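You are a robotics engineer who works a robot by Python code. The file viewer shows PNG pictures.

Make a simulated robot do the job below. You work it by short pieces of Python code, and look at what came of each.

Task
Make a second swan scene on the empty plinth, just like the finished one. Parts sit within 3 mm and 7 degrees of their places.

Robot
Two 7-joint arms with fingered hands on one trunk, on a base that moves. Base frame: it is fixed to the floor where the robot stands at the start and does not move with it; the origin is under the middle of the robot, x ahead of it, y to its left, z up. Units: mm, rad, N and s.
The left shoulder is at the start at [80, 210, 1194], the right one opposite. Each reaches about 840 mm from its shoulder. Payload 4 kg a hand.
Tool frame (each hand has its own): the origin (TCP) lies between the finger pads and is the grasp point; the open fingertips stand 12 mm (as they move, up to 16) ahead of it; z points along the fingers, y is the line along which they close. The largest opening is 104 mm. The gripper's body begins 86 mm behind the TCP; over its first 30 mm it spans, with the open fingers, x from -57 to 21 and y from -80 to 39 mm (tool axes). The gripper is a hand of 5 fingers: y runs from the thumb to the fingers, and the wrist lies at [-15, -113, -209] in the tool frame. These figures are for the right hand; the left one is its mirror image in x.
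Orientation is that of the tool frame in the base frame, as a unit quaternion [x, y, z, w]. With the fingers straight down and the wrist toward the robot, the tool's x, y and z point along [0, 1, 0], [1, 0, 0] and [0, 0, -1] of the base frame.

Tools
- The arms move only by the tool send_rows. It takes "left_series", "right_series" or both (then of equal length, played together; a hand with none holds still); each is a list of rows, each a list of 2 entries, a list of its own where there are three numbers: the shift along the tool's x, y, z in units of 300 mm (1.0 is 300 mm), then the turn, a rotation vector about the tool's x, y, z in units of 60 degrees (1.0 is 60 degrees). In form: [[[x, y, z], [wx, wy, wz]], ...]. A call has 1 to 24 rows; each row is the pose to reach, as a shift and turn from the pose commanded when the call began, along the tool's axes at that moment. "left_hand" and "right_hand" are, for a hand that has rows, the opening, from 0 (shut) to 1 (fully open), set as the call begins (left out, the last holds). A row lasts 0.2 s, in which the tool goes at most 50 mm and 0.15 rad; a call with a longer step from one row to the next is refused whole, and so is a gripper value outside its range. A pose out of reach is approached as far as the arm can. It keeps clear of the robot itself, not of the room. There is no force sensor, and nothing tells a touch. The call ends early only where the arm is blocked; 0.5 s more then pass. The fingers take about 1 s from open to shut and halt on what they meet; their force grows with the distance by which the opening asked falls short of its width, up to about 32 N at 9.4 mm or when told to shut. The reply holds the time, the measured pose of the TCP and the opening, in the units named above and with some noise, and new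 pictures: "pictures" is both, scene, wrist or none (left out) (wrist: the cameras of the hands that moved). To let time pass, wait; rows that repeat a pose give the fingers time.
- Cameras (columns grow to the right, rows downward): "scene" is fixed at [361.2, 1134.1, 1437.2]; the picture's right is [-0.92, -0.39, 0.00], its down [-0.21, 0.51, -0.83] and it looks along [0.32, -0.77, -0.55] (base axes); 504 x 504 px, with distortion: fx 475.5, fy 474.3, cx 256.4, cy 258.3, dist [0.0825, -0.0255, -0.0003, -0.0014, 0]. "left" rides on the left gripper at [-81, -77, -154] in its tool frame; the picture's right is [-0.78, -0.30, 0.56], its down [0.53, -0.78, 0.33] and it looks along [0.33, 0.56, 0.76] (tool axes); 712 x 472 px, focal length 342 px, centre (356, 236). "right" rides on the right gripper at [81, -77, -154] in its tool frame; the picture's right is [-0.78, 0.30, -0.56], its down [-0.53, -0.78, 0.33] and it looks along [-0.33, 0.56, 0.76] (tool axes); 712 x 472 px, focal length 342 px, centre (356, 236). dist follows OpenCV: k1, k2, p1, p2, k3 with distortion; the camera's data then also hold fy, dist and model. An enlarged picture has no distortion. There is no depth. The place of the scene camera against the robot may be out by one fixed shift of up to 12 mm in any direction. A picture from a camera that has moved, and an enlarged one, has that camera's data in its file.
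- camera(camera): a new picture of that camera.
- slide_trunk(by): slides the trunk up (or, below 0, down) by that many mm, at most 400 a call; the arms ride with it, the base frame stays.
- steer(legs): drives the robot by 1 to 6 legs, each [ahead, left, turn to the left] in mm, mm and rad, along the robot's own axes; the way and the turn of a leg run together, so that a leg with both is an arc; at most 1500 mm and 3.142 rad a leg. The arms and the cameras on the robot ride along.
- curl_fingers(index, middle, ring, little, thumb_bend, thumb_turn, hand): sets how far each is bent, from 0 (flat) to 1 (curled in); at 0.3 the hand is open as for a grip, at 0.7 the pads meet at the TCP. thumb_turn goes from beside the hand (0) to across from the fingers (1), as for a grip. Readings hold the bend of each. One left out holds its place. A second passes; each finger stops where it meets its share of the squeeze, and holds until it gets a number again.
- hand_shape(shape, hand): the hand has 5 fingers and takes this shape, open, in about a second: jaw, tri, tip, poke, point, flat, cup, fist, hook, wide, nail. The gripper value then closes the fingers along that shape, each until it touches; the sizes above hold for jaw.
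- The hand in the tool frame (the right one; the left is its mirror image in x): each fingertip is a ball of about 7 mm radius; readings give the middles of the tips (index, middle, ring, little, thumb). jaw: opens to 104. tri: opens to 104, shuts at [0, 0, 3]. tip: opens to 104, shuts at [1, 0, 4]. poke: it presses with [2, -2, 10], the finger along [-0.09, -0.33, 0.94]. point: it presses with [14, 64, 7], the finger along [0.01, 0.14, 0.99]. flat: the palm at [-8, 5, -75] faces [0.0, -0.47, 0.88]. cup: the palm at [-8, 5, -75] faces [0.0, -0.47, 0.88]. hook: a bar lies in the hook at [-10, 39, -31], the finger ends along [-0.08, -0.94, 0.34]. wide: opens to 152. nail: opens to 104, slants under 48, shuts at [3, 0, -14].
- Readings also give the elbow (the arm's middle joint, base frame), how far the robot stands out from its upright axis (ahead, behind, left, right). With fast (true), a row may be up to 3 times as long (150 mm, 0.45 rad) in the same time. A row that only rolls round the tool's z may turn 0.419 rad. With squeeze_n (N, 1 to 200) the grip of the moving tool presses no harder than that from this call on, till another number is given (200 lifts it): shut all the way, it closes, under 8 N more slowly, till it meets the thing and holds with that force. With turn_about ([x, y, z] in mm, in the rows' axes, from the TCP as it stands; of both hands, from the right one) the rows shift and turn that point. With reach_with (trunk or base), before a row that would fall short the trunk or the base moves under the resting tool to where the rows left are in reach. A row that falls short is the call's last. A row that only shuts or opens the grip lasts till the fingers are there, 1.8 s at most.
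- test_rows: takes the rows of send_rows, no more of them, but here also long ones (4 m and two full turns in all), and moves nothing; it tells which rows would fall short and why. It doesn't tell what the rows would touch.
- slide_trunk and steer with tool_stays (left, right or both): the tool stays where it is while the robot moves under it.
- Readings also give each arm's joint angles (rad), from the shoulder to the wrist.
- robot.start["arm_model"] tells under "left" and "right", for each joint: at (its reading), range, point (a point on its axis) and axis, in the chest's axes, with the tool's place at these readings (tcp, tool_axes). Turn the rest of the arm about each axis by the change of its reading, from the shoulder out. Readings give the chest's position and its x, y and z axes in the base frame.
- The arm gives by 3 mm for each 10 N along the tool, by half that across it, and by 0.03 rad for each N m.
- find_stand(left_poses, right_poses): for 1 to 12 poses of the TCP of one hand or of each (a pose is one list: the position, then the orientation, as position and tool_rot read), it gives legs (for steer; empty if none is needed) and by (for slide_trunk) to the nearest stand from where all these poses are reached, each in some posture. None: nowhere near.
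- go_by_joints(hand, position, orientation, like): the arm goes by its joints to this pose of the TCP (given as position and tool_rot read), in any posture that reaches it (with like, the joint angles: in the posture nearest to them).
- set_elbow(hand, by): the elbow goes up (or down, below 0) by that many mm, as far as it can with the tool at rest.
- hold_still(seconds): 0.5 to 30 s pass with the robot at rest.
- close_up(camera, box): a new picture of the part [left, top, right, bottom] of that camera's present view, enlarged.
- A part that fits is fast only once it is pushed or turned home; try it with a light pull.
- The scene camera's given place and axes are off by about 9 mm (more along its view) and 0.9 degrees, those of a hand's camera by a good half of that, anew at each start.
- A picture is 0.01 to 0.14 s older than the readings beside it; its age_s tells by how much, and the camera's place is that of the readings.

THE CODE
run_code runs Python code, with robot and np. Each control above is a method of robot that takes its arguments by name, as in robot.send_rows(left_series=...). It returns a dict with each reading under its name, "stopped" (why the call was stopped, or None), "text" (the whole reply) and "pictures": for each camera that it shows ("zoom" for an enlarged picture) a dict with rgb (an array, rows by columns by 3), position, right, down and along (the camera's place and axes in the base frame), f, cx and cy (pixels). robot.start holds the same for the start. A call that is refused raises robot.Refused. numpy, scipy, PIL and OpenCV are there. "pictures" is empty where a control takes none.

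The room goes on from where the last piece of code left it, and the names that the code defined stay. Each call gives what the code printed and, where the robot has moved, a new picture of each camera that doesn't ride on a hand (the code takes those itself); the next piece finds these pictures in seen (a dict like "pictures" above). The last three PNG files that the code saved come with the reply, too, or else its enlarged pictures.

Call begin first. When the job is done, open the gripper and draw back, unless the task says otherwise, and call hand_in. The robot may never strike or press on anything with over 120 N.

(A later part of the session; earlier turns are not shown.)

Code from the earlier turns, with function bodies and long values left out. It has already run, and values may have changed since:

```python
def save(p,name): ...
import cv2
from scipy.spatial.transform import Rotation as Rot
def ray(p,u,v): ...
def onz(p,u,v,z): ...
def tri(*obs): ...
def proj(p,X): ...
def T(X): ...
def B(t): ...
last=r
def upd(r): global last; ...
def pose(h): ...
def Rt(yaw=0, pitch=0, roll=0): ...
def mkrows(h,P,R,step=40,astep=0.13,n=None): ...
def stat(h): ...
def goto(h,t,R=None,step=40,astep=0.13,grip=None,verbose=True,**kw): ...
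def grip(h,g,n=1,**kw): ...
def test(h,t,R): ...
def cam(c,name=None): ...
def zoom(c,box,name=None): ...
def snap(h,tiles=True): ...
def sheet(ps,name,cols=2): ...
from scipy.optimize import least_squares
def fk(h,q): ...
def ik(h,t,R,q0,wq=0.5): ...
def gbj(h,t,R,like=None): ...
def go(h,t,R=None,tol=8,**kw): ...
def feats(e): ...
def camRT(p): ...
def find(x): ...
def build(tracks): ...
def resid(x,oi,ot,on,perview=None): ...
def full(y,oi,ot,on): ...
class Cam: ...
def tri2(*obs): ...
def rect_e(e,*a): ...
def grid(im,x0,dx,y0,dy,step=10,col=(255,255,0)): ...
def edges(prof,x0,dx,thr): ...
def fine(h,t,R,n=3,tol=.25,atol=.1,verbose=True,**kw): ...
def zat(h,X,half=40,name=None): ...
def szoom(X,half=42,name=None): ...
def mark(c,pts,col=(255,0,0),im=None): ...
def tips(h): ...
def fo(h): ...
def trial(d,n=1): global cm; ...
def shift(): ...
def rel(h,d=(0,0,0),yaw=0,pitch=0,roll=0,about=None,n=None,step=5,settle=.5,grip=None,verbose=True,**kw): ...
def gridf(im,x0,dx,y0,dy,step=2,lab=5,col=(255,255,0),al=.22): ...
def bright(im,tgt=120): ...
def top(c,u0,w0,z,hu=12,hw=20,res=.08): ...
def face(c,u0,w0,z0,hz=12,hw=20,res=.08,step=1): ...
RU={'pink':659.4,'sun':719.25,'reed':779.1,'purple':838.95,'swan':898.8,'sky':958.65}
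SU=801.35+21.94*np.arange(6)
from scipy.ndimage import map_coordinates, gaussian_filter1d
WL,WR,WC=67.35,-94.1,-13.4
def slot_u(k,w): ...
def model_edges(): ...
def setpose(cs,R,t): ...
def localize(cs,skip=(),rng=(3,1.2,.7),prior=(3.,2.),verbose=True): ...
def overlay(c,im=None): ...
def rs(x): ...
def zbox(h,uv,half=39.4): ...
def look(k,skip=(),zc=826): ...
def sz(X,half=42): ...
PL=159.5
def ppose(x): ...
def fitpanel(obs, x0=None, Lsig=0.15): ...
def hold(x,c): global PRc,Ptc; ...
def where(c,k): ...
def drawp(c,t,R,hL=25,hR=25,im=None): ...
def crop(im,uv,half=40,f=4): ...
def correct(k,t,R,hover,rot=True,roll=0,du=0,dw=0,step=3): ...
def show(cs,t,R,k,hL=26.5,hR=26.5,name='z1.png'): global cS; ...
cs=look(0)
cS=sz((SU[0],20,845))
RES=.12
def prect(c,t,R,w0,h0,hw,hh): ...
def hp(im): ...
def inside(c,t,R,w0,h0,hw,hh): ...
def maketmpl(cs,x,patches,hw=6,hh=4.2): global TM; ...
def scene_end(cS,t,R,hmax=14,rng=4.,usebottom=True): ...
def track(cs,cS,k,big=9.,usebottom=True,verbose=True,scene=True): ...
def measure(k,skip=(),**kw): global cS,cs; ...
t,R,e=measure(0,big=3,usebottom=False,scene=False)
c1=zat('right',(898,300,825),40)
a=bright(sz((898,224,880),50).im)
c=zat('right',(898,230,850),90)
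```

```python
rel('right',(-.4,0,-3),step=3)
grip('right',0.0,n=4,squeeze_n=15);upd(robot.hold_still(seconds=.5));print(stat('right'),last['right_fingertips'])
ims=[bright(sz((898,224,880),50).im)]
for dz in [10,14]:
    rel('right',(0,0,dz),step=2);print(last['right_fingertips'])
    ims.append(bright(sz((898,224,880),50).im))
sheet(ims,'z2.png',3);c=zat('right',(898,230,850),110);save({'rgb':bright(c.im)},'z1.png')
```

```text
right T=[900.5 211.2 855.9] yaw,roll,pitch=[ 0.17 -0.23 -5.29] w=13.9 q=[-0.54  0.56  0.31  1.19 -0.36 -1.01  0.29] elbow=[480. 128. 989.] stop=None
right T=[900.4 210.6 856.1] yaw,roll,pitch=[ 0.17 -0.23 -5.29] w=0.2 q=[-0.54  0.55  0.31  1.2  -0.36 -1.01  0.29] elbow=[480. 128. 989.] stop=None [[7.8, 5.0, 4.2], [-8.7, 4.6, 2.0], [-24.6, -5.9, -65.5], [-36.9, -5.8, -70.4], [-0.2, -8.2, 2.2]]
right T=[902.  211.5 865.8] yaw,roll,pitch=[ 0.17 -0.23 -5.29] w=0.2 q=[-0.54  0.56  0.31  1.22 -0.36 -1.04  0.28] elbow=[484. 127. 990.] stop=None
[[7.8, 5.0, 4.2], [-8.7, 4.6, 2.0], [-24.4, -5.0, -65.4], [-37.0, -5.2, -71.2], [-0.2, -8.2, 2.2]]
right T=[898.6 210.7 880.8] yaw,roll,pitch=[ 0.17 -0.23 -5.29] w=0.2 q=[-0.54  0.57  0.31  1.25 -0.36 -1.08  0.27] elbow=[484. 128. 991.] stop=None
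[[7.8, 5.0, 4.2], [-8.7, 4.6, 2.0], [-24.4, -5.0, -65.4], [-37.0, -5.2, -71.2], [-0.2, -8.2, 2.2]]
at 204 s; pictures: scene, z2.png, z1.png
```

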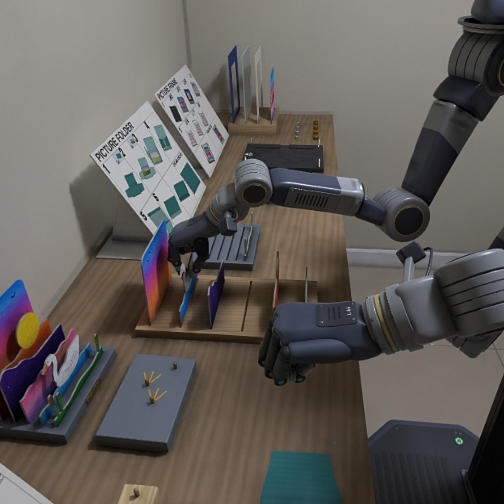

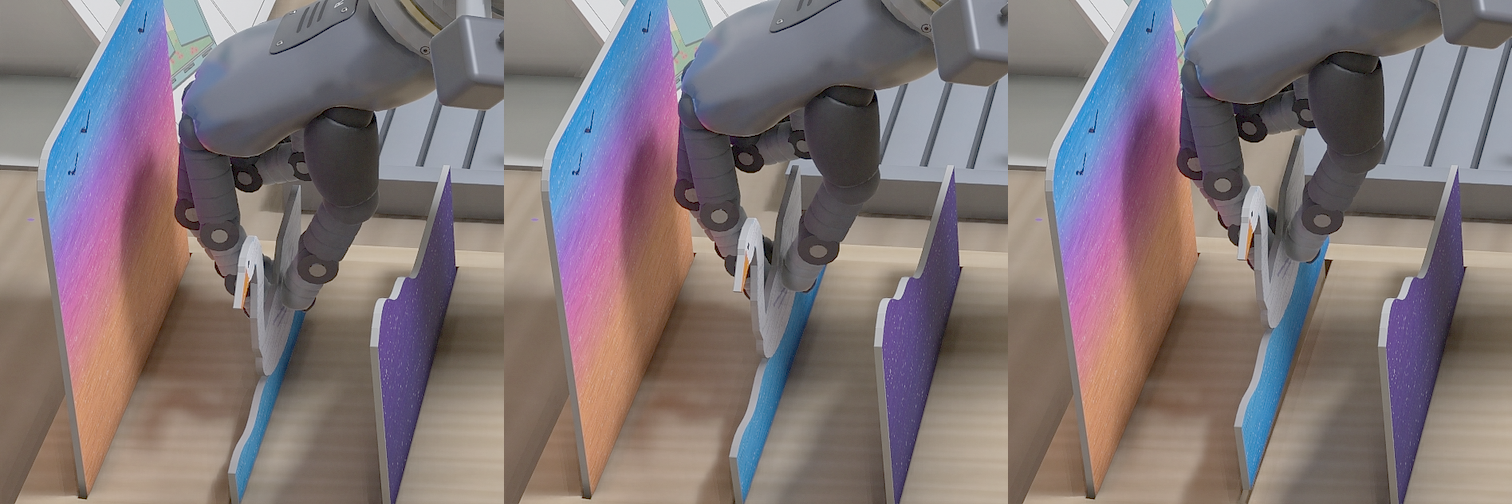

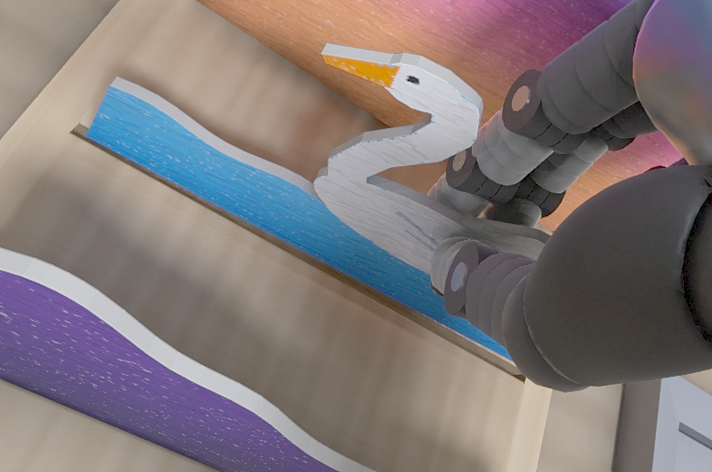

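```python
go('right',(897,211,975),Rt(pitch=-5),step=12)
go('right',(870,100,975),Rt(pitch=-5),step=20)
go('right',(830,-26,960),Rt(pitch=-5),step=20)
go('right',(826,-26.5,888),Rt(pitch=-5),step=8)
upd(robot.hold_still(seconds=.8));print(last['right_fingertips'])
def first(k,skip,zc=836):
    global cs,cS
    cs=look(k,skip,zc);cS=sz((SU[k],20,845))
    sheet([bright(cs[0].im),bright(cs[1].im),overlay(cs[2]),cv2.copyMakeBorder(bright(cS.im)[:472],0,0,0,208,cv2.BORDER_CONSTANT)],'z1.png')
first(1,(0,))
```

```text
right T=[896.5 211.7 974.5] yaw,roll,pitch=[ 0.35  0.16 -4.86] w=0.2 q=[-0.53  0.71  0.29  1.39 -0.35 -1.35  0.19] elbow=[ 515.  143. 1013.] stop=None
right T=[872.6 100.1 975.7] yaw,roll,pitch=[-0.39  0.12 -4.77] w=0.2 q=[-0.36  0.59  0.37  1.61 -0.19 -1.42 -0.06] elbow=[502. 109. 994.] stop=None
right T=[829.  -27.3 960.4] yaw,roll,pitch=[-0.25 -0.23 -5.45] w=0.2 q=[-0.13  0.48  0.52  1.74  0.04 -1.47 -0.4 ] elbow=[483.  74. 978.] stop=None
right T=[825.6 -24.1 887.3] yaw,roll,pitch=[ 0.28  0.11 -5.19] w=0.2 q=[-0.15  0.33  0.53  1.64  0.12 -1.24 -0.41] elbow=[444.  72. 965.] stop=None
[[7.8, 5.0, 4.2], [-8.5, 4.1, 3.7], [-25.5, -4.5, -65.0], [-37.0, -5.2, -71.2], [-0.2, -8.2, 2.2]]
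loc n=301 inl=280 med=0.052 [-1.44 -3.24 -0.43  0.89 -0.8   0.46]
at 213 s; pictures: scene, z1.png
```

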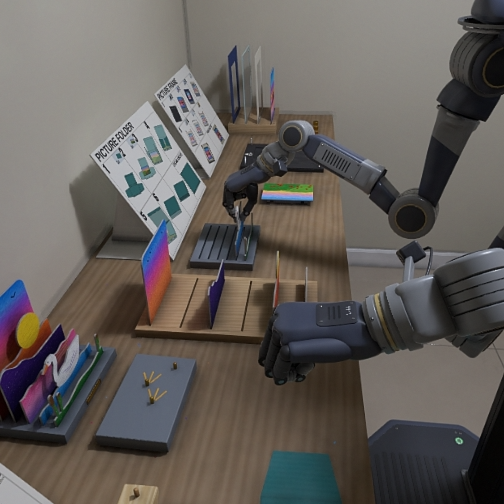

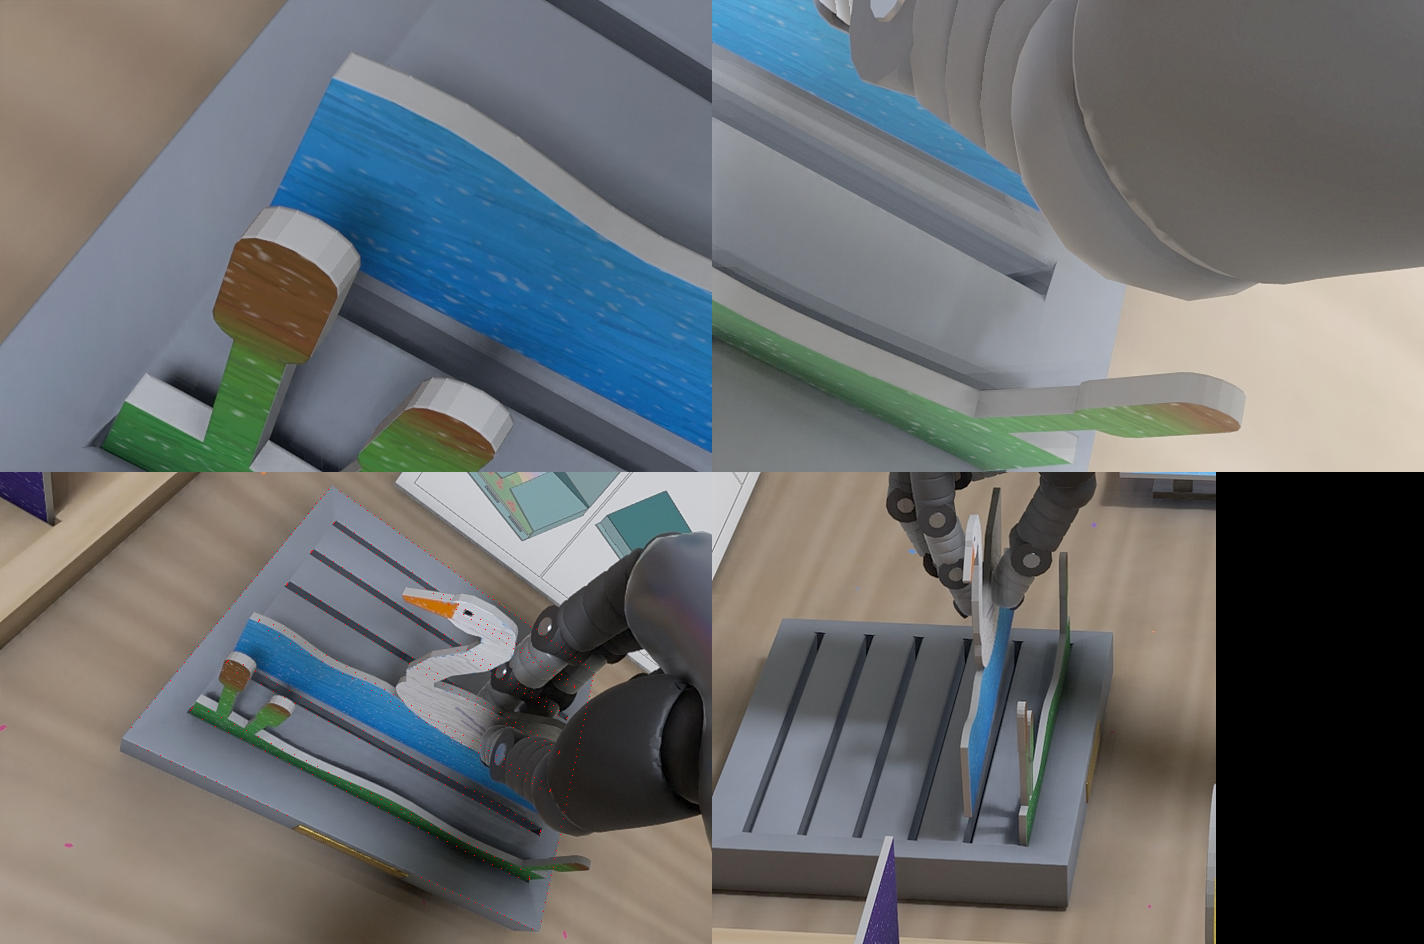

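```python
PCH=np.array([.30,.325,.375])
def edgeobs(c,t,R,kind,vals,rng,wt=1.,thr=.1,hue=None):
    f=c.im.astype(np.float32);out=[]
    for v in vals:
        if kind=='b': p=np.array([-1.5,v,0]);tg=np.array([0,1.,0]);ins=np.array([0,0,1.])
        elif kind=='l': p=np.array([-1.5,PL/2,v]);tg=np.array([0,0,1.]);ins=np.array([0,-1.,0])
        else: p=np.array([-1.5,-PL/2,v]);tg=np.array([0,0,1.]);ins=np.array([0,1.,0])
        q=c.proj(t+R@p);tv=c.proj(t+R@(p+tg))-q;tv/=np.linalg.norm(tv);n=np.array([-tv[1],tv[0]])
        if n@(c.proj(t+R@(p+ins))-q)<0: n=-n
        s=np.arange(-rng-5,rng+5.01,.25);G=q+s[:,None,None]*n+np.linspace(-4,4,9)[None,:,None]*tv
        if (G<1).any() or (G[...,0]>f.shape[1]-2).any() or (G[...,1]>f.shape[0]-2).any(): continue
        V=np.stack([map_coordinates(f[...,j],[G[...,1],G[...,0]],order=1) for j in range(3)],-1).mean(1)
        ch=(V+4)/(V+4).sum(1,keepdims=True);hv=np.array(HUE if hue is None else hue,float);hv=hv/hv.sum()-PCH;hv/=np.linalg.norm(hv)
        d=(ch-PCH)@hv;g=gaussian_filter1d(d,4,order=1);m=np.abs(s)<=rg_(rng);j=np.where(m,g,-9).argmax()
        if j<16 or j>len(s)-17 or d[j+14]-d[j-14]<thr: continue
        ci=ch[j+14]-PCH
        if ci@hv/np.linalg.norm(ci)<.85: continue
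        # refine on the colour blend itself
        a,b=V[j-14],V[j+14];al=(V[j-14:j+15]-a)@(b-a)/((b-a)@(b-a));ss=s[j+14]+.125-np.clip(al,0,1).sum()*.25
        out.append((c,p,q+ss*n,n*wt))
    return out
rg_=lambda r:r
def alledges(cs,cS,t,R,rng,bottom=True,hmax=28):
    o=[]
    for c in cs[:2]:
        if bottom: o+=edgeobs(c,t,R,'b',np.arange(-76,77,4.),rng*2,.6)
        hs=np.arange(max(3,822-t[2]+3),hmax,3.)
        o+=edgeobs(c,t,R,'l',hs,rng*2,.6)+edgeobs(c,t,R,'r',hs,rng*2,.6)
    if bottom: o+=edgeobs(cS,t,R,'b',np.arange(-74,60,6.),rng,.7,thr=.06)
    return o
def solve(obs,eo,t,R,pin=None,ps=(.6,4)):
    pin=np.zeros(3) if pin is None else pin
    def P(x):
        Rn_=Rot.from_rotvec(np.radians(x[3:])).as_matrix()@R;return Rn_,t+R@pin+x[:3]-Rn_@pin
    def res(x):
        Rn_,tn_=P(x);return np.r_[np.concatenate([(c.proj(tn_+Rn_@p)-q)*wt for c,p,q,wt in obs]+[np.zeros(0)]),[(c.proj(tn_+Rn_@p)-q)@n for c,p,q,n in eo],x[:3]/ps[0],x[3:]/ps[1]]
    s=least_squares(res,np.zeros(6),loss='soft_l1',f_scale=1.);s=least_squares(res,s.x,loss='cauchy',f_scale=1.5);Rn_,tn_=P(s.x)
    return tn_,Rn_,s
def sceneobs(cS,t,R,usebottom=True,rng=3.,hmax=14):
    o=[]
    n,hm,hb,s_=scene_end(cS,t,R,usebottom=usebottom,rng=rng,hmax=hmax)
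    o.append((cS,np.array([0,PL/2,hm]),cS.proj(t+R@[n,PL/2,hm]),(3,0)))
    if usebottom: o.append((cS,np.array([0,PL/2,0]),cS.proj(t+R@[n,PL/2,hb]),(0,2)))
    return o
def initfit(k,t,R,pts,hL,rngs=(8,4,2),hmax=28):
    # pts: rough clicks (cam,panel point,pixel)
    ob=[(c,np.array(p,float),np.array(q,float),(.5,.5)) for c,p,q in pts]
    t,R,s=solve(ob,[],t,R,ps=(5,5));print(s.x.round(2),s.fun.round(1))
    for rg in rngs:
        eo=alledges(cs,cS,t,R,rg,hmax=hmax);o=sceneobs(cS,t,R)+[(c,p,q,(.2,.2)) for c,p,q,_ in ob]
        n2,hm2,_,_=scene_end(cS,t+R@[0,0,hL-16],R,usebottom=True,rng=3.)
        o.append((cS,np.array([0,PL/2,hL-16+hm2]),cS.proj(t+R@[n2,PL/2,hL-16+hm2]),(3,0)))
        t,R,s=solve(o,eo,t,R,ps=(5,5))
    sd=np.sqrt(np.diag(np.linalg.inv(s.jac.T@s.jac)));print('n',len(eo),[sum(e[0] is c for e in eo) for c in (cs[0],cs[1],cS)],'sd',sd.round(2),'med',np.median(np.abs(s.fun)).round(2),s.fun[:2*len(o)].round(1))
    x=np.r_[t,Rot.from_matrix(R).as_euler('ZXY',degrees=True)];hold(x,cs[0]);t,R,e=where(cs[0],k);return x,t,R
def show(cs,t,R,k,hL=26.5,hR=26.5,name='z1.png'):
    uv=cS.proj(t+R@[0,PL/2,10]);b=bright(cS.im);u,v=int(uv[0]),int(uv[1])
    p=cv2.copyMakeBorder(b,90,90,90,90,cv2.BORDER_CONSTANT);big=cv2.resize(p[v+90-59:v+90+59,u+90-89:u+90+89],(712,472),interpolation=cv2.INTER_CUBIC)
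    for f in (-1.5,1.5):
        for zz in np.linspace(0,hL,6):
            q=(cS.proj(t+R@[f,PL/2,zz])-[u-89,v-59]+.5)*4-.5;cv2.circle(big,(int(round(q[0])),int(round(q[1]))),2,(255,0,0),-1)
    b2=b.copy()
    for w in np.linspace(-PL/2,PL/2,12):
        q=cS.proj(t+R@[-1.5,w,0]);cv2.circle(b2,(int(round(q[0])),int(round(q[1]))),1,(255,0,0),-1)
    sheet([drawp(cs[0],t,R,hL,hR),drawp(cs[1],t,R,hL,hR),big,cv2.copyMakeBorder(b2[:472],0,0,0,208,cv2.BORDER_CONSTANT)],name)
HUE=(15,90,170)
x,t,R=initfit(1,np.array([826,-13,836.]),np.eye(3),[(cs[0],(-1.5,PL/2,32),(332,77)),(cS,(-1.5,PL/2,0),(259,344)),(cS,(-1.5,PL/2,32),(256,276))],32,rngs=(14,8,4,2))
show(cs,t,R,1,32,32)
```

```text
[-1.01  0.1   0.26 -1.38  0.86  1.42] [-0.1  0.1 -0.1  0.1 -0.7 -0.5 -0.2  0.   0.1 -0.3  0.2  0.3]
n 51 [17, 11, 23] sd [0.17 0.1  0.42 0.29 0.43 0.12] med 0.11 [-0.3 -0.  -0.  -0.9 -0.5  0.8  0.1 -0.   0.  -0.3 -0.3 -0. ]
off: duL -0.68 duR 2.80 dw 0.67 zL 12.65 zR 15.17 | yaw 1.17 roll -0.90 pitch 0.36
at 213 s; pictures: z1.png
```

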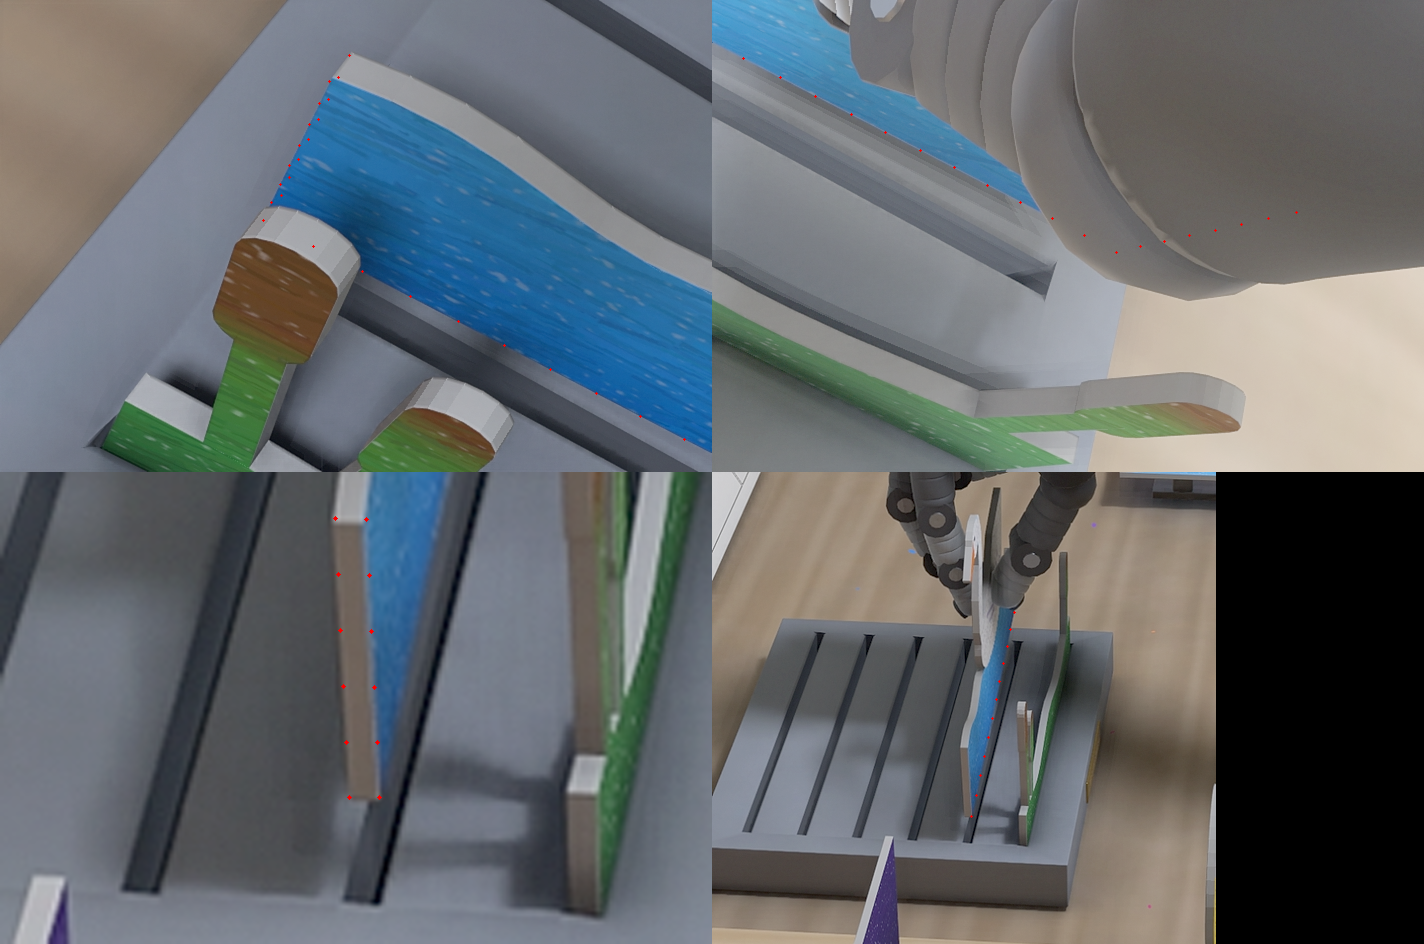

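```python
def patchobs(cs,t,R,mg,first=False):
    obs=[];sc_=[]
    for ci,w0,h0,hw,hh,tm in TM:
        mh=mg*2.5 if first else mg;mw=mg*1.5 if first else mg
        mh=round(mh/RES)*RES;mw=round(mw/RES)*RES
        im=hp(prect(cs[ci],t,R,w0,h0,hw+mw,hh+mh));rs=cv2.matchTemplate(im,tm,cv2.TM_CCOEFF_NORMED);_,mx,_,(a,b)=cv2.minMaxLoc(rs);sc_.append(round(mx,2))
        if mx<.62: continue
        dw=-(a-4)*RES+mw;dh=-(b-4)*RES+mh
        obs.append((cs[ci],np.array([-1.5,w0,h0]),cs[ci].proj(t+R@[-1.5,w0+dw,h0+dh]),(1,1)))
    return obs,sc_
def track(cs,cS,k,big=6.,usebottom=True,scene=True,hmax=14):
    R=cs[0].R@PRc;t=cs[0].R@Ptc+cs[0].t;t00,R00=t.copy(),R.copy()
    pin=R.T@(T(pose('right')[0])-t)
    for it,mg in enumerate([big,3.,1.5,1.5]):
        obs,sc_=patchobs(cs,t,R,mg,it==0);eo=[]
        if it>0:
            if scene: obs+=sceneobs(cS,t,R,usebottom,4. if it==1 else 2.,hmax)
            eo=alledges(cs,cS,t,R,[0,6,3,2][it],usebottom)
        t,R,s=solve(obs,eo,t00,R00,pin) if it==0 else solve(obs,eo,t,R,pin,(1,4))
    print('ncc',sc_,'edges',len(eo),'slip',(t+R@pin-t00-R00@pin).round(2),np.degrees(Rot.from_matrix(R@R00.T).as_rotvec()).round(2),'med %.2f'%np.median(np.abs(s.fun[:-6])))
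    e=Rot.from_matrix(R).as_euler('ZXY',degrees=True);hold(np.r_[t,e],cs[0]);return where(cs[0],k)
maketmpl(cs,x,[(0,72,25),(0,58,8),(0,58,24),(0,45,8),(0,45,20),(1,-10,6),(1,-22,6),(1,-34,5.5)])
correct(1,t,R,5)
t,R,e=measure(1,(0,));show(cs,t,R,1,32,32);print(last['right_fingertips'])
```

```text
templates 5
right T=[824.9 -27.1 878.2] yaw,roll,pitch=[-1.09  0.8  -5.43] w=0.2 q=[-0.16  0.31  0.54  1.63  0.12 -1.2  -0.39] elbow=[435.  69. 964.] stop=None
loc n=273 inl=259 med=0.044 [-2.21 -3.29 -0.7  -0.21  0.02  0.82]
ncc [0.92, 0.91, 0.9, 0.44, 0.94] edges 47 slip [0.01 0.07 0.05] [-0.05  0.09 -0.16] med 0.14
off: duL 0.86 duR 0.04 dw -0.38 zL 4.63 zR 5.84 | yaw -0.37 roll -0.43 pitch 0.16
[[7.8, 5.0, 4.2], [-8.5, 4.1, 3.7], [-25.5, -4.5, -65.0], [-37.0, -5.2, -71.2], [-0.2, -8.2, 2.2]]
at 214 s; pictures: scene, z1.png
```

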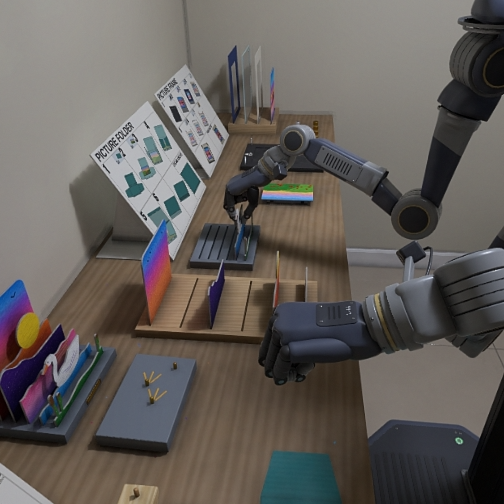

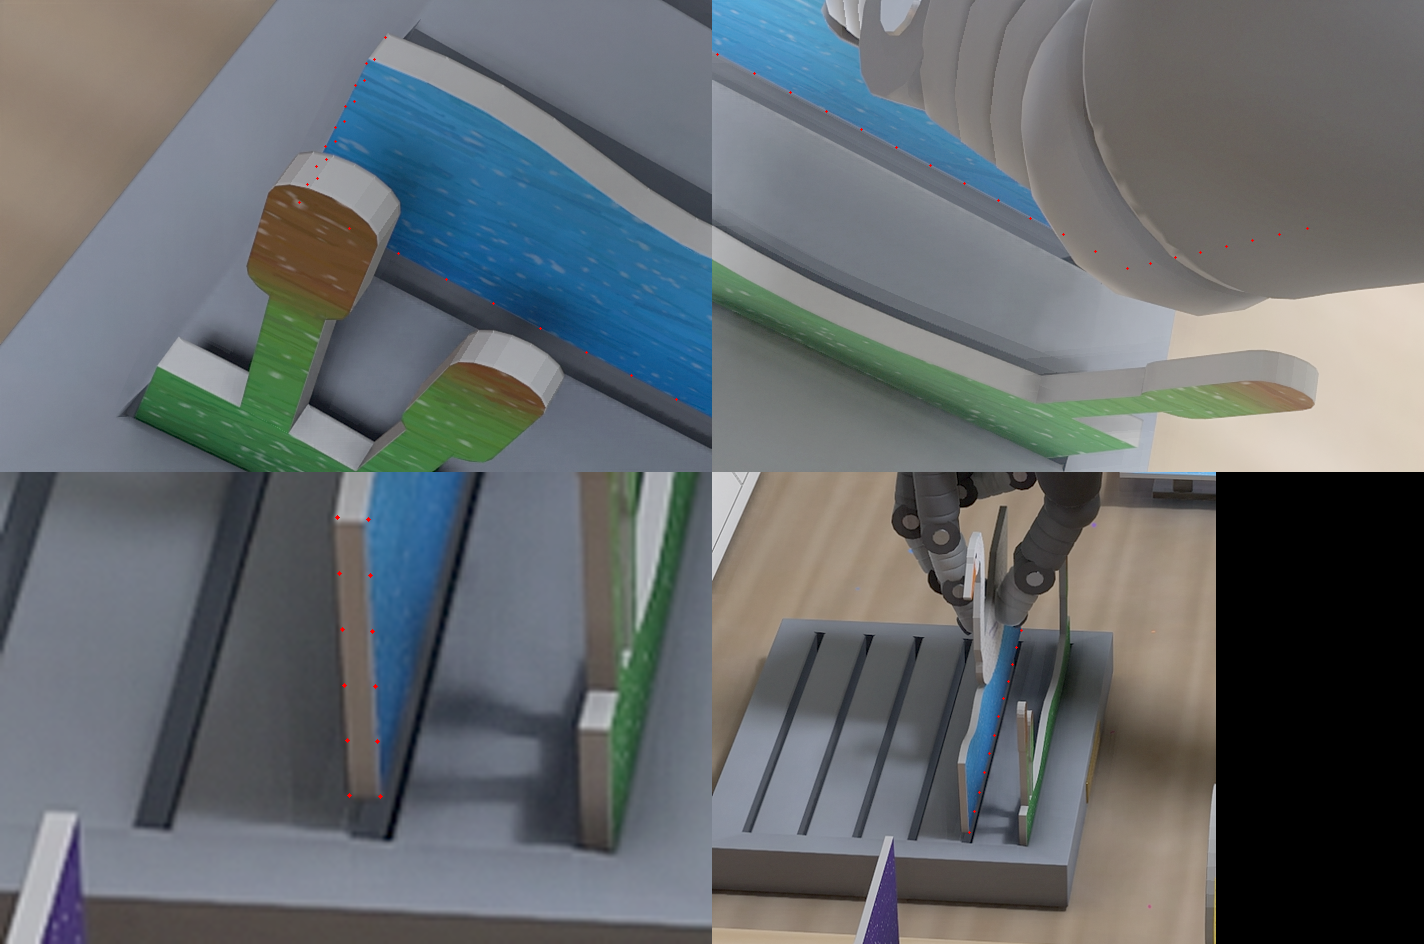

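```python
def offs(k,t,R):
    Lp=t+R@[0,PL/2,0];Rp=t+R@[0,-PL/2,0]
    return Lp[0]-slot_u(k,Lp[1]),Rp[0]-slot_u(k,Rp[1]),t[1]-WC,Lp[2]-822,Rp[2]-822
def approach(k,skip,hover=1.8,tries=4,tol=.6):
    global t,R,e
    for i in range(tries):
        correct(k,t,R,hover,step=2);t,R,e=measure(k,skip,big=3)
        o=offs(k,t,R)
        if max(abs(o[0]),abs(o[1]))<tol and abs(o[2])<.7: return True
    return False
def enter(k,skip):
    global t,R,e
    rel('right',(-.5*(t[0]-SU[k]),-.5*(t[1]-WC),-(t[2]-822)-2.8),step=1);t,R,e=measure(k,skip,big=3,usebottom=False)
if approach(1,(0,)): enter(1,(0,))
show(cs,t,R,1,32,32);print(last['right_fingertips'])
```

```text
right T=[824.4 -27.3 874.9] yaw,roll,pitch=[-0.5   1.27 -5.35] w=0.2 q=[-0.15  0.31  0.54  1.61  0.14 -1.2  -0.4 ] elbow=[434.  71. 962.] stop=None
loc n=269 inl=243 med=0.048 [-1.91 -2.19 -2.28 -0.13 -0.58  1.6 ]
ncc [0.86, 0.83, 0.89, 0.96, 0.93] edges 45 slip [ 0.09 -0.05 -0.07] [0.12 0.01 0.11] med 0.16
off: duL -0.09 duR 0.76 dw 0.14 zL 1.65 zR 1.26 | yaw 0.23 roll 0.14 pitch 0.30
right T=[823.8 -27.  874.9] yaw,roll,pitch=[-1.06  1.39 -5.84] w=0.2 q=[-0.15  0.3   0.54  1.62  0.14 -1.19 -0.39] elbow=[430.  69. 959.] stop=None
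loc n=266 inl=250 med=0.050 [-1.7  -4.7  -2.34  0.21 -0.54  2.45]
ncc [0.86, 0.86, 0.91, 0.93, 0.93] edges 45 slip [-0.02  0.05  0.06] [-0.11 -0.   -0.04] med 0.16
off: duL 0.20 duR -0.38 dw -0.13 zL 2.10 zR 1.70 | yaw -0.29 roll 0.14 pitch -0.09
right T=[823.7 -26.8 873.9] yaw,roll,pitch=[-1.06  1.37 -6.  ] w=0.2 q=[-0.16  0.29  0.54  1.62  0.14 -1.18 -0.39] elbow=[430.  69. 963.] stop=None
loc n=253 inl=218 med=0.065 [-2.49 -3.22 -2.27  0.33 -0.96  0.55]
ncc [0.19, 0.33, 0.92, 0.62, 0.9] edges 2 slip [ 0.29 -0.05  0.49] [-0.07  1.38  0.04] med 0.17
off: duL -0.92 duR -1.51 dw 0.63 zL 0.50 zR 0.51 | yaw -0.29 roll -0.00 pitch 1.02
[[7.8, 5.0, 4.2], [-8.5, 4.1, 3.7], [-25.5, -4.5, -65.0], [-37.0, -5.2, -71.2], [0.0, -6.7, 1.6]]
at 219 s; pictures: scene, z1.png
```

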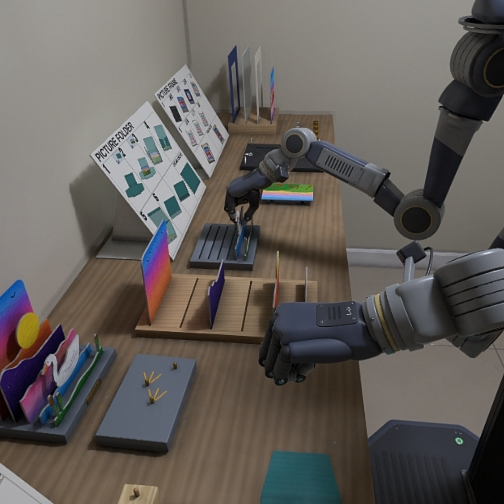

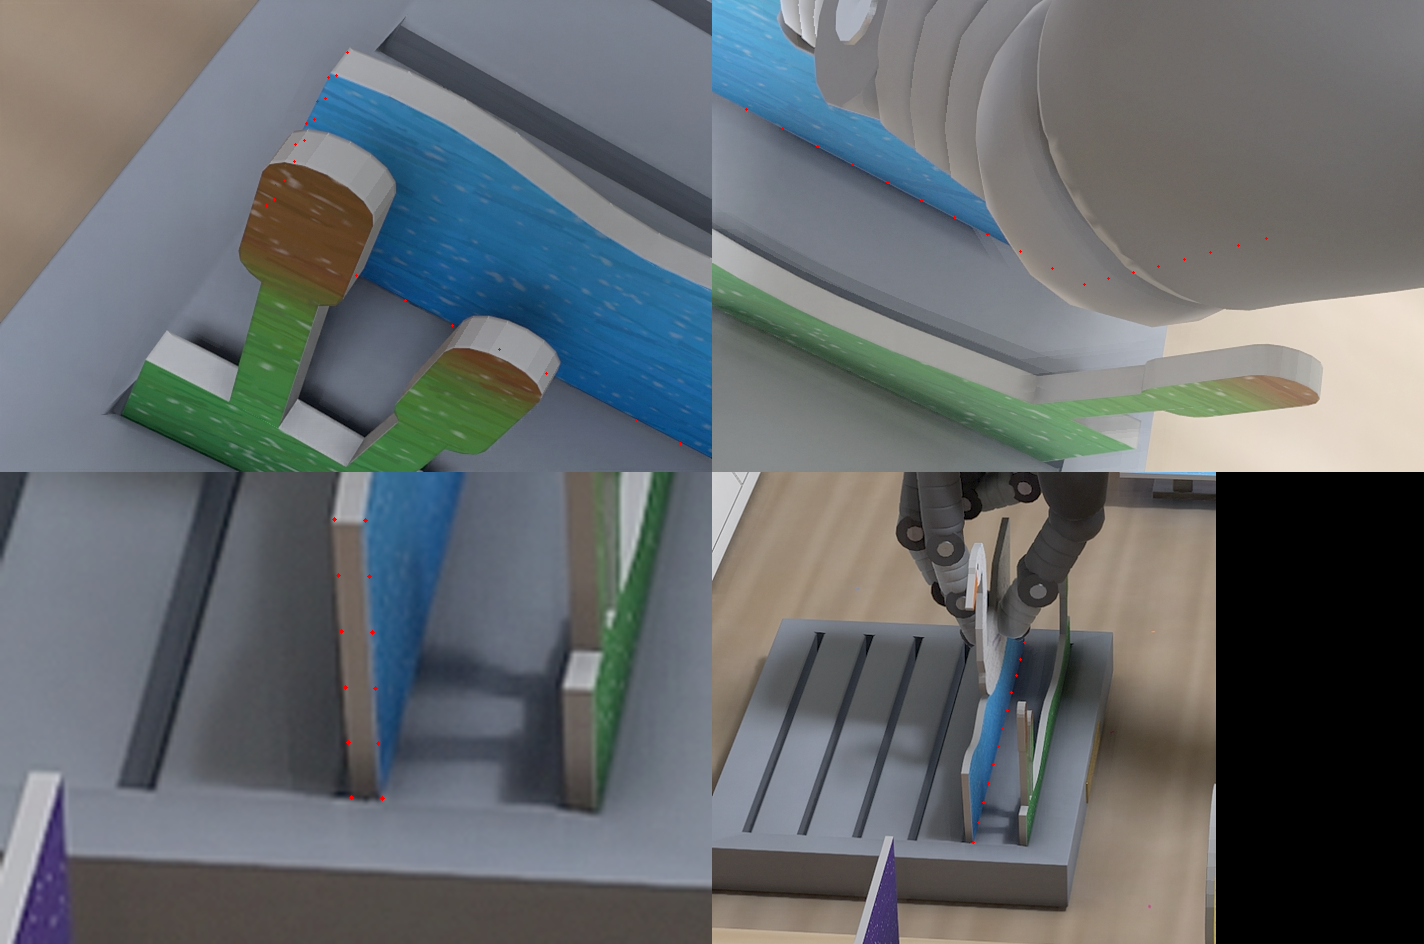

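```python
rel('right',(0.6,0,5.5),step=2)
t,R,e=measure(1,(0,),big=3)
show(cs,t,R,1,32,32);print(last['right_fingertips'])
```

```text
right T=[822.4 -28.1 875.2] yaw,roll,pitch=[-0.98  1.23 -5.82] w=0.2 q=[-0.15  0.3   0.54  1.62  0.14 -1.19 -0.39] elbow=[429.  68. 962.] stop=None
loc n=269 inl=251 med=0.054 [-2.23 -5.38 -1.25  1.24 -1.62  0.44]
ncc [0.86, 0.84, 0.9, 0.96, 0.93] edges 43 slip [-0.12  0.12 -0.5 ] [ 0.04 -0.71 -0.08] med 0.14
off: duL -0.30 duR -0.97 dw -0.12 zL 2.36 zR 2.03 | yaw -0.32 roll 0.12 pitch 0.58
[[7.8, 5.0, 4.2], [-8.5, 4.1, 3.7], [-25.5, -4.5, -65.0], [-37.0, -5.2, -71.2], [-0.1, -7.6, 1.8]]
at 220 s; pictures: scene, z1.png
```

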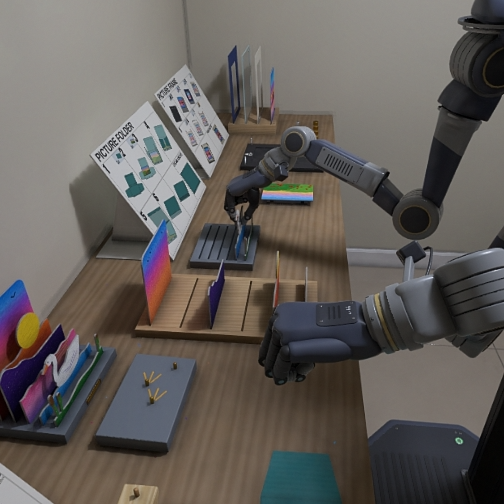

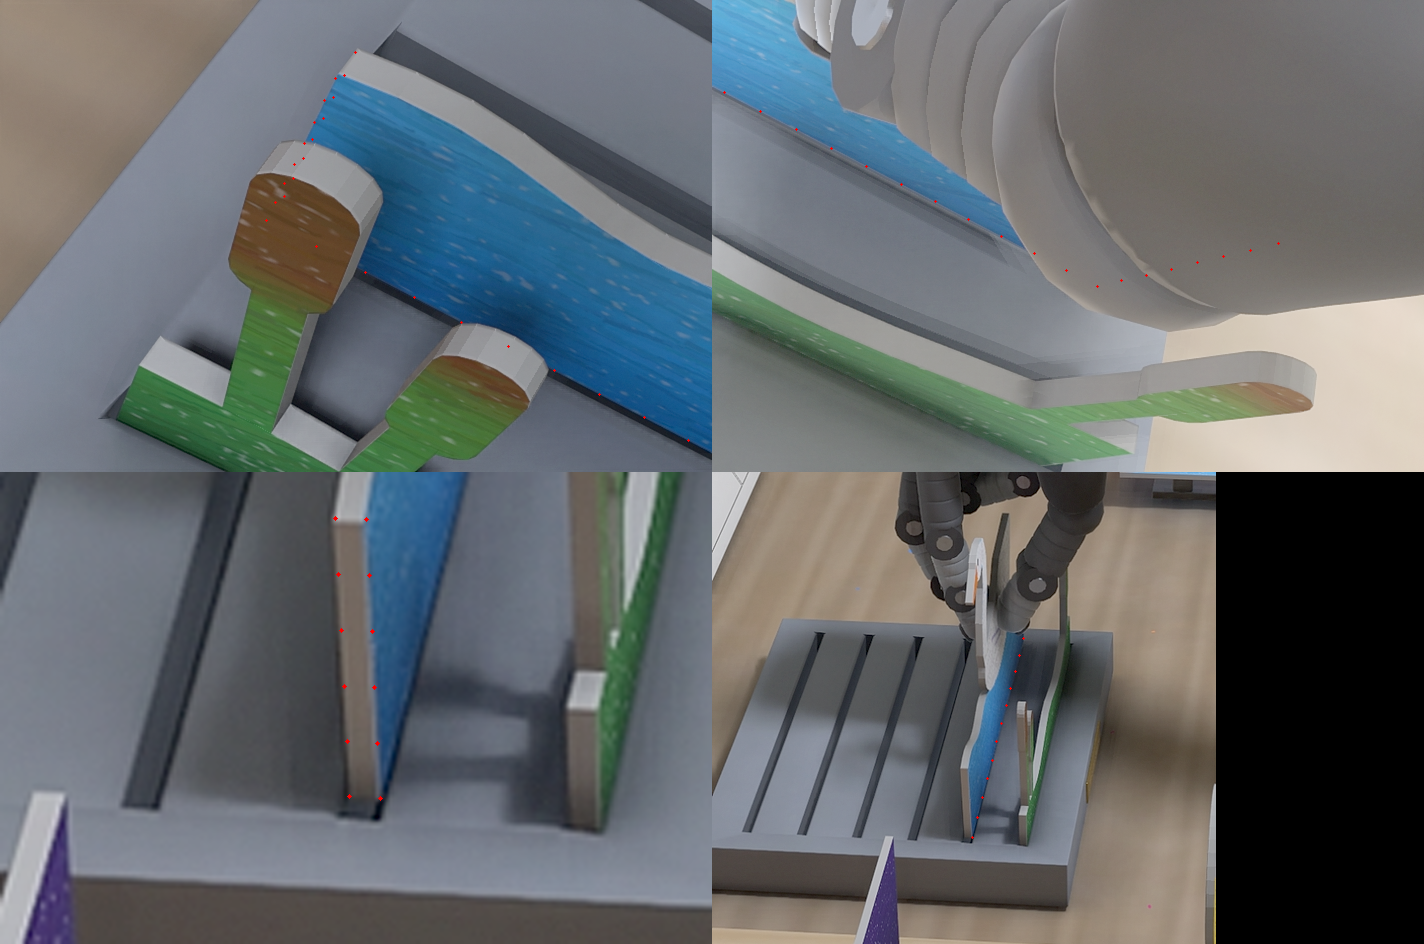

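```python
def nudge(k,dz,g=.8):
    o=offs(k,t,R);yaw=np.degrees((o[0]-o[1])/PL)
    return rel('right',(-g*(o[0]+o[1])/2,-g*o[2],dz),yaw=g*yaw,about=t,step=1,settle=.6,verbose=False)
def creep(k,skip,n=8):
    global t,R,e
    zc=(t[2]-822)
    for i in range(n):
        o=offs(k,t,R);zm=min(o[3],o[4]);good=max(abs(o[0]),abs(o[1]))<.55 and abs(o[2])<.75
        if max(o[3],o[4])<-1.3: return True
        if zm>1.3: dz=-(zm-.9)
        elif good: dz=-1.6
        else: dz=0 if zc>-.5 else .8-zc
        if zc+dz<-3.2: print('blocked?');return False
        nudge(k,dz);zc+=dz
        t,R,e=measure(k,skip,big=3,usebottom=(zc>0.5));print('   cmd z %.1f'%zc)
        if min(offs(k,t,R)[3:])>1.0: zc=t[2]-822
    return False
print(creep(1,(0,)))
show(cs,t,R,1,32,32);print(last['right_fingertips'])
```

```text
loc n=271 inl=240 med=0.064 [-2.61 -4.07 -0.7   0.59 -1.22  2.27]
ncc [0.47, 0.32, 0.91, 0.94, 0.94] edges 41 slip [-0.07  0.   -0.12] [-0.03 -0.16 -0.04] med 0.15
off: duL -1.10 duR -0.52 dw -0.21 zL 1.57 zR 1.32 | yaw 0.13 roll 0.09 pitch 0.51
   cmd z 1.1
loc n=262 inl=240 med=0.053 [-1.46 -1.24 -3.1  -0.05 -0.14  1.41]
ncc [0.88, 0.83, 0.9, 0.95, 0.93] edges 45 slip [ 0.03 -0.19  0.15] [0.33 0.12 0.15] med 0.10
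off: duL 0.23 duR -0.18 dw 0.89 zL 1.30 zR 0.41 | yaw -0.23 roll 0.32 pitch 0.61
   cmd z 1.0
loc n=268 inl=251 med=0.055 [-3.93 -4.11 -2.19  0.84 -0.83  1.45]
ncc [0.82, 0.82, 0.87, 0.95, 0.92] edges 44 slip [-0.11  0.05 -0.15] [-0.2  -0.13  0.28] med 0.15
off: duL -0.18 duR 0.25 dw -0.36 zL 1.24 zR 0.77 | yaw 0.07 roll 0.17 pitch 0.51
   cmd z 1.0
loc n=273 inl=236 med=0.086 [-3.83 -3.67 -2.53  0.11 -1.33  1.73]
ncc [0.5, 0.3, 0.87, 0.96, 0.9] edges 2 slip [-0.18 -0.03  0.19] [ 0.07 -0.11 -0.02] med 0.13
off: duL -0.30 duR 0.05 dw -0.42 zL -0.25 zR -0.84 | yaw 0.05 roll 0.21 pitch 0.45
   cmd z -0.6
loc n=280 inl=240 med=0.088 [-2.55 -0.01 -0.67  0.6   0.17 -0.33]
ncc [0.19, 0.25, 0.77, 0.57, 0.29] edges 1 slip [ 0.01  0.15 -0.11] [-0.32  0.75 -0.88] med 0.00
off: duL -0.54 duR -2.69 dw 0.24 zL -2.38 zR -1.82 | yaw -0.85 roll -0.20 pitch 1.09
   cmd z -2.2
True
[[7.8, 5.0, 4.2], [-8.5, 4.1, 3.7], [-25.5, -4.5, -65.0], [-37.0, -5.2, -71.2], [-0.1, -7.6, 1.8]]
at 226 s; pictures: scene, z1.png
```

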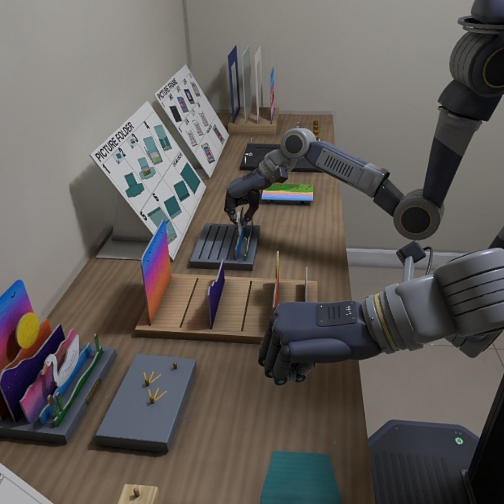

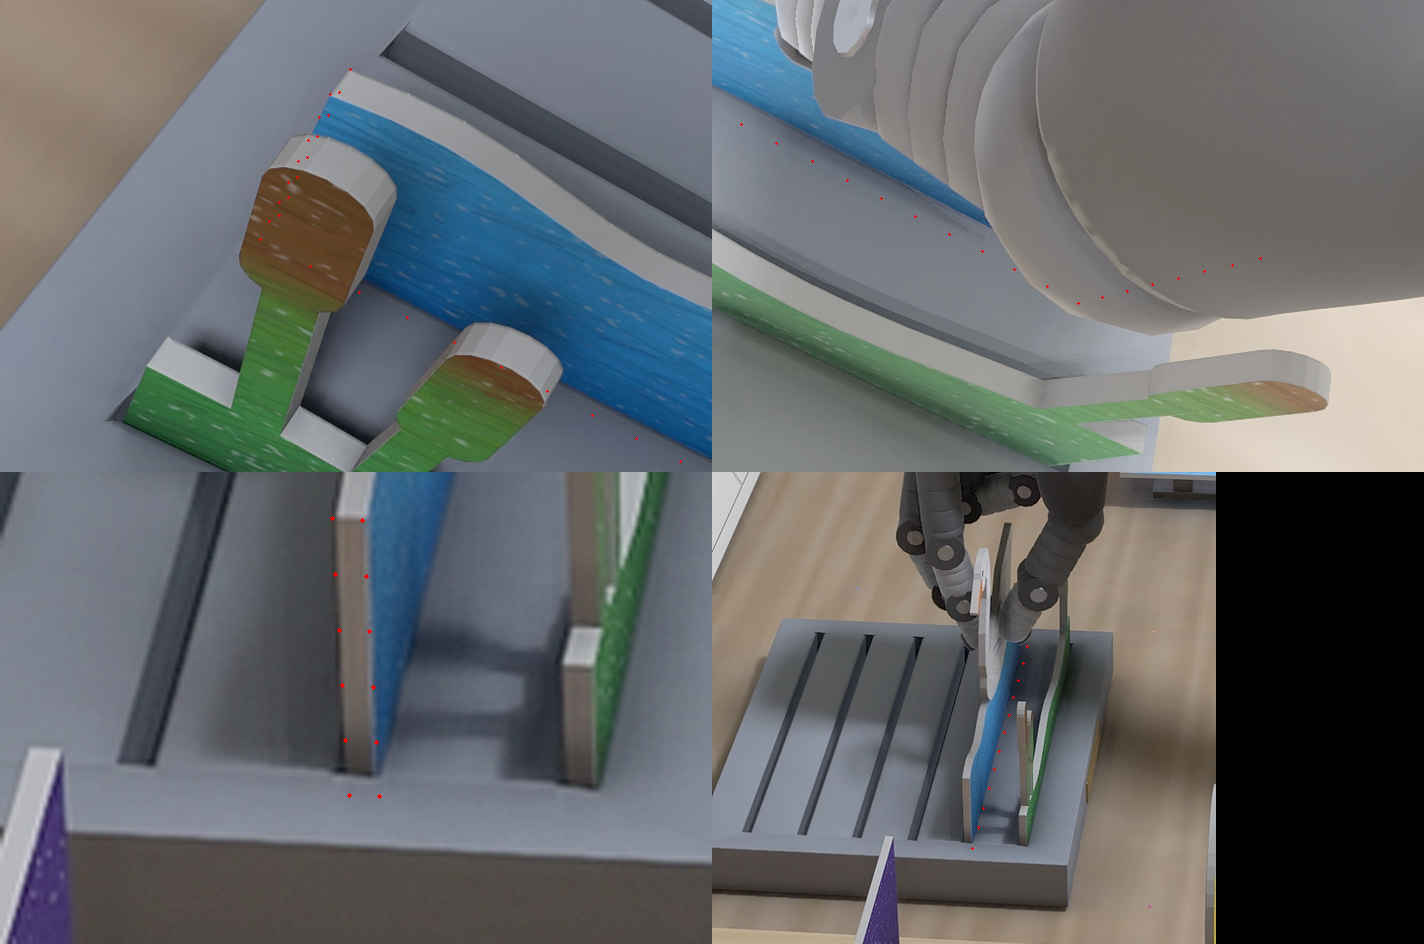

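```python
print(stat('right'))
z0=T(pose('right')[0])[2]
rel('right',(0,0,-4),step=1)
if z0-T(pose('right')[0])[2]>2.5:
    rel('right',(0,0,-6.2),step=1.5)
print(last['right_fingertips'])
cs=look(1,(0,1));cS=sz((SU[1],20,845))
sheet([bright(cs[0].im),bright(cs[1].im),face(cs[0],SU[1]-1.5,50,835,14.16,21.36,.06),cv2.copyMakeBorder(bright(cS.im)[:472],0,0,0,208,cv2.BORDER_CONSTANT)],'z1.png')
```

```text
right T=[823.5 -26.9 871. ] yaw,roll,pitch=[-1.07  1.26 -5.66] w=0.2 q=[-0.15  0.3   0.54  1.62  0.14 -1.18 -0.39] elbow=[429.  69. 963.] stop=None
right T=[824.  -27.8 867.6] yaw,roll,pitch=[-1.07  1.26 -5.66] w=0.2 q=[-0.15  0.29  0.54  1.61  0.14 -1.17 -0.39] elbow=[429.  69. 963.] stop=None
right T=[824.4 -27.5 861.9] yaw,roll,pitch=[-1.07  1.26 -5.66] w=0.2 q=[-0.15  0.29  0.54  1.59  0.15 -1.14 -0.39] elbow=[427.  69. 961.] stop=None
[[7.8, 5.0, 4.2], [-8.5, 4.1, 3.7], [-25.5, -4.5, -65.0], [-37.0, -5.2, -71.2], [-0.1, -7.6, 1.8]]
loc n=249 inl=224 med=0.052 [-0.53 -4.7  -1.45  0.79 -0.67  0.11]
at 230 s; pictures: scene, z1.png
```

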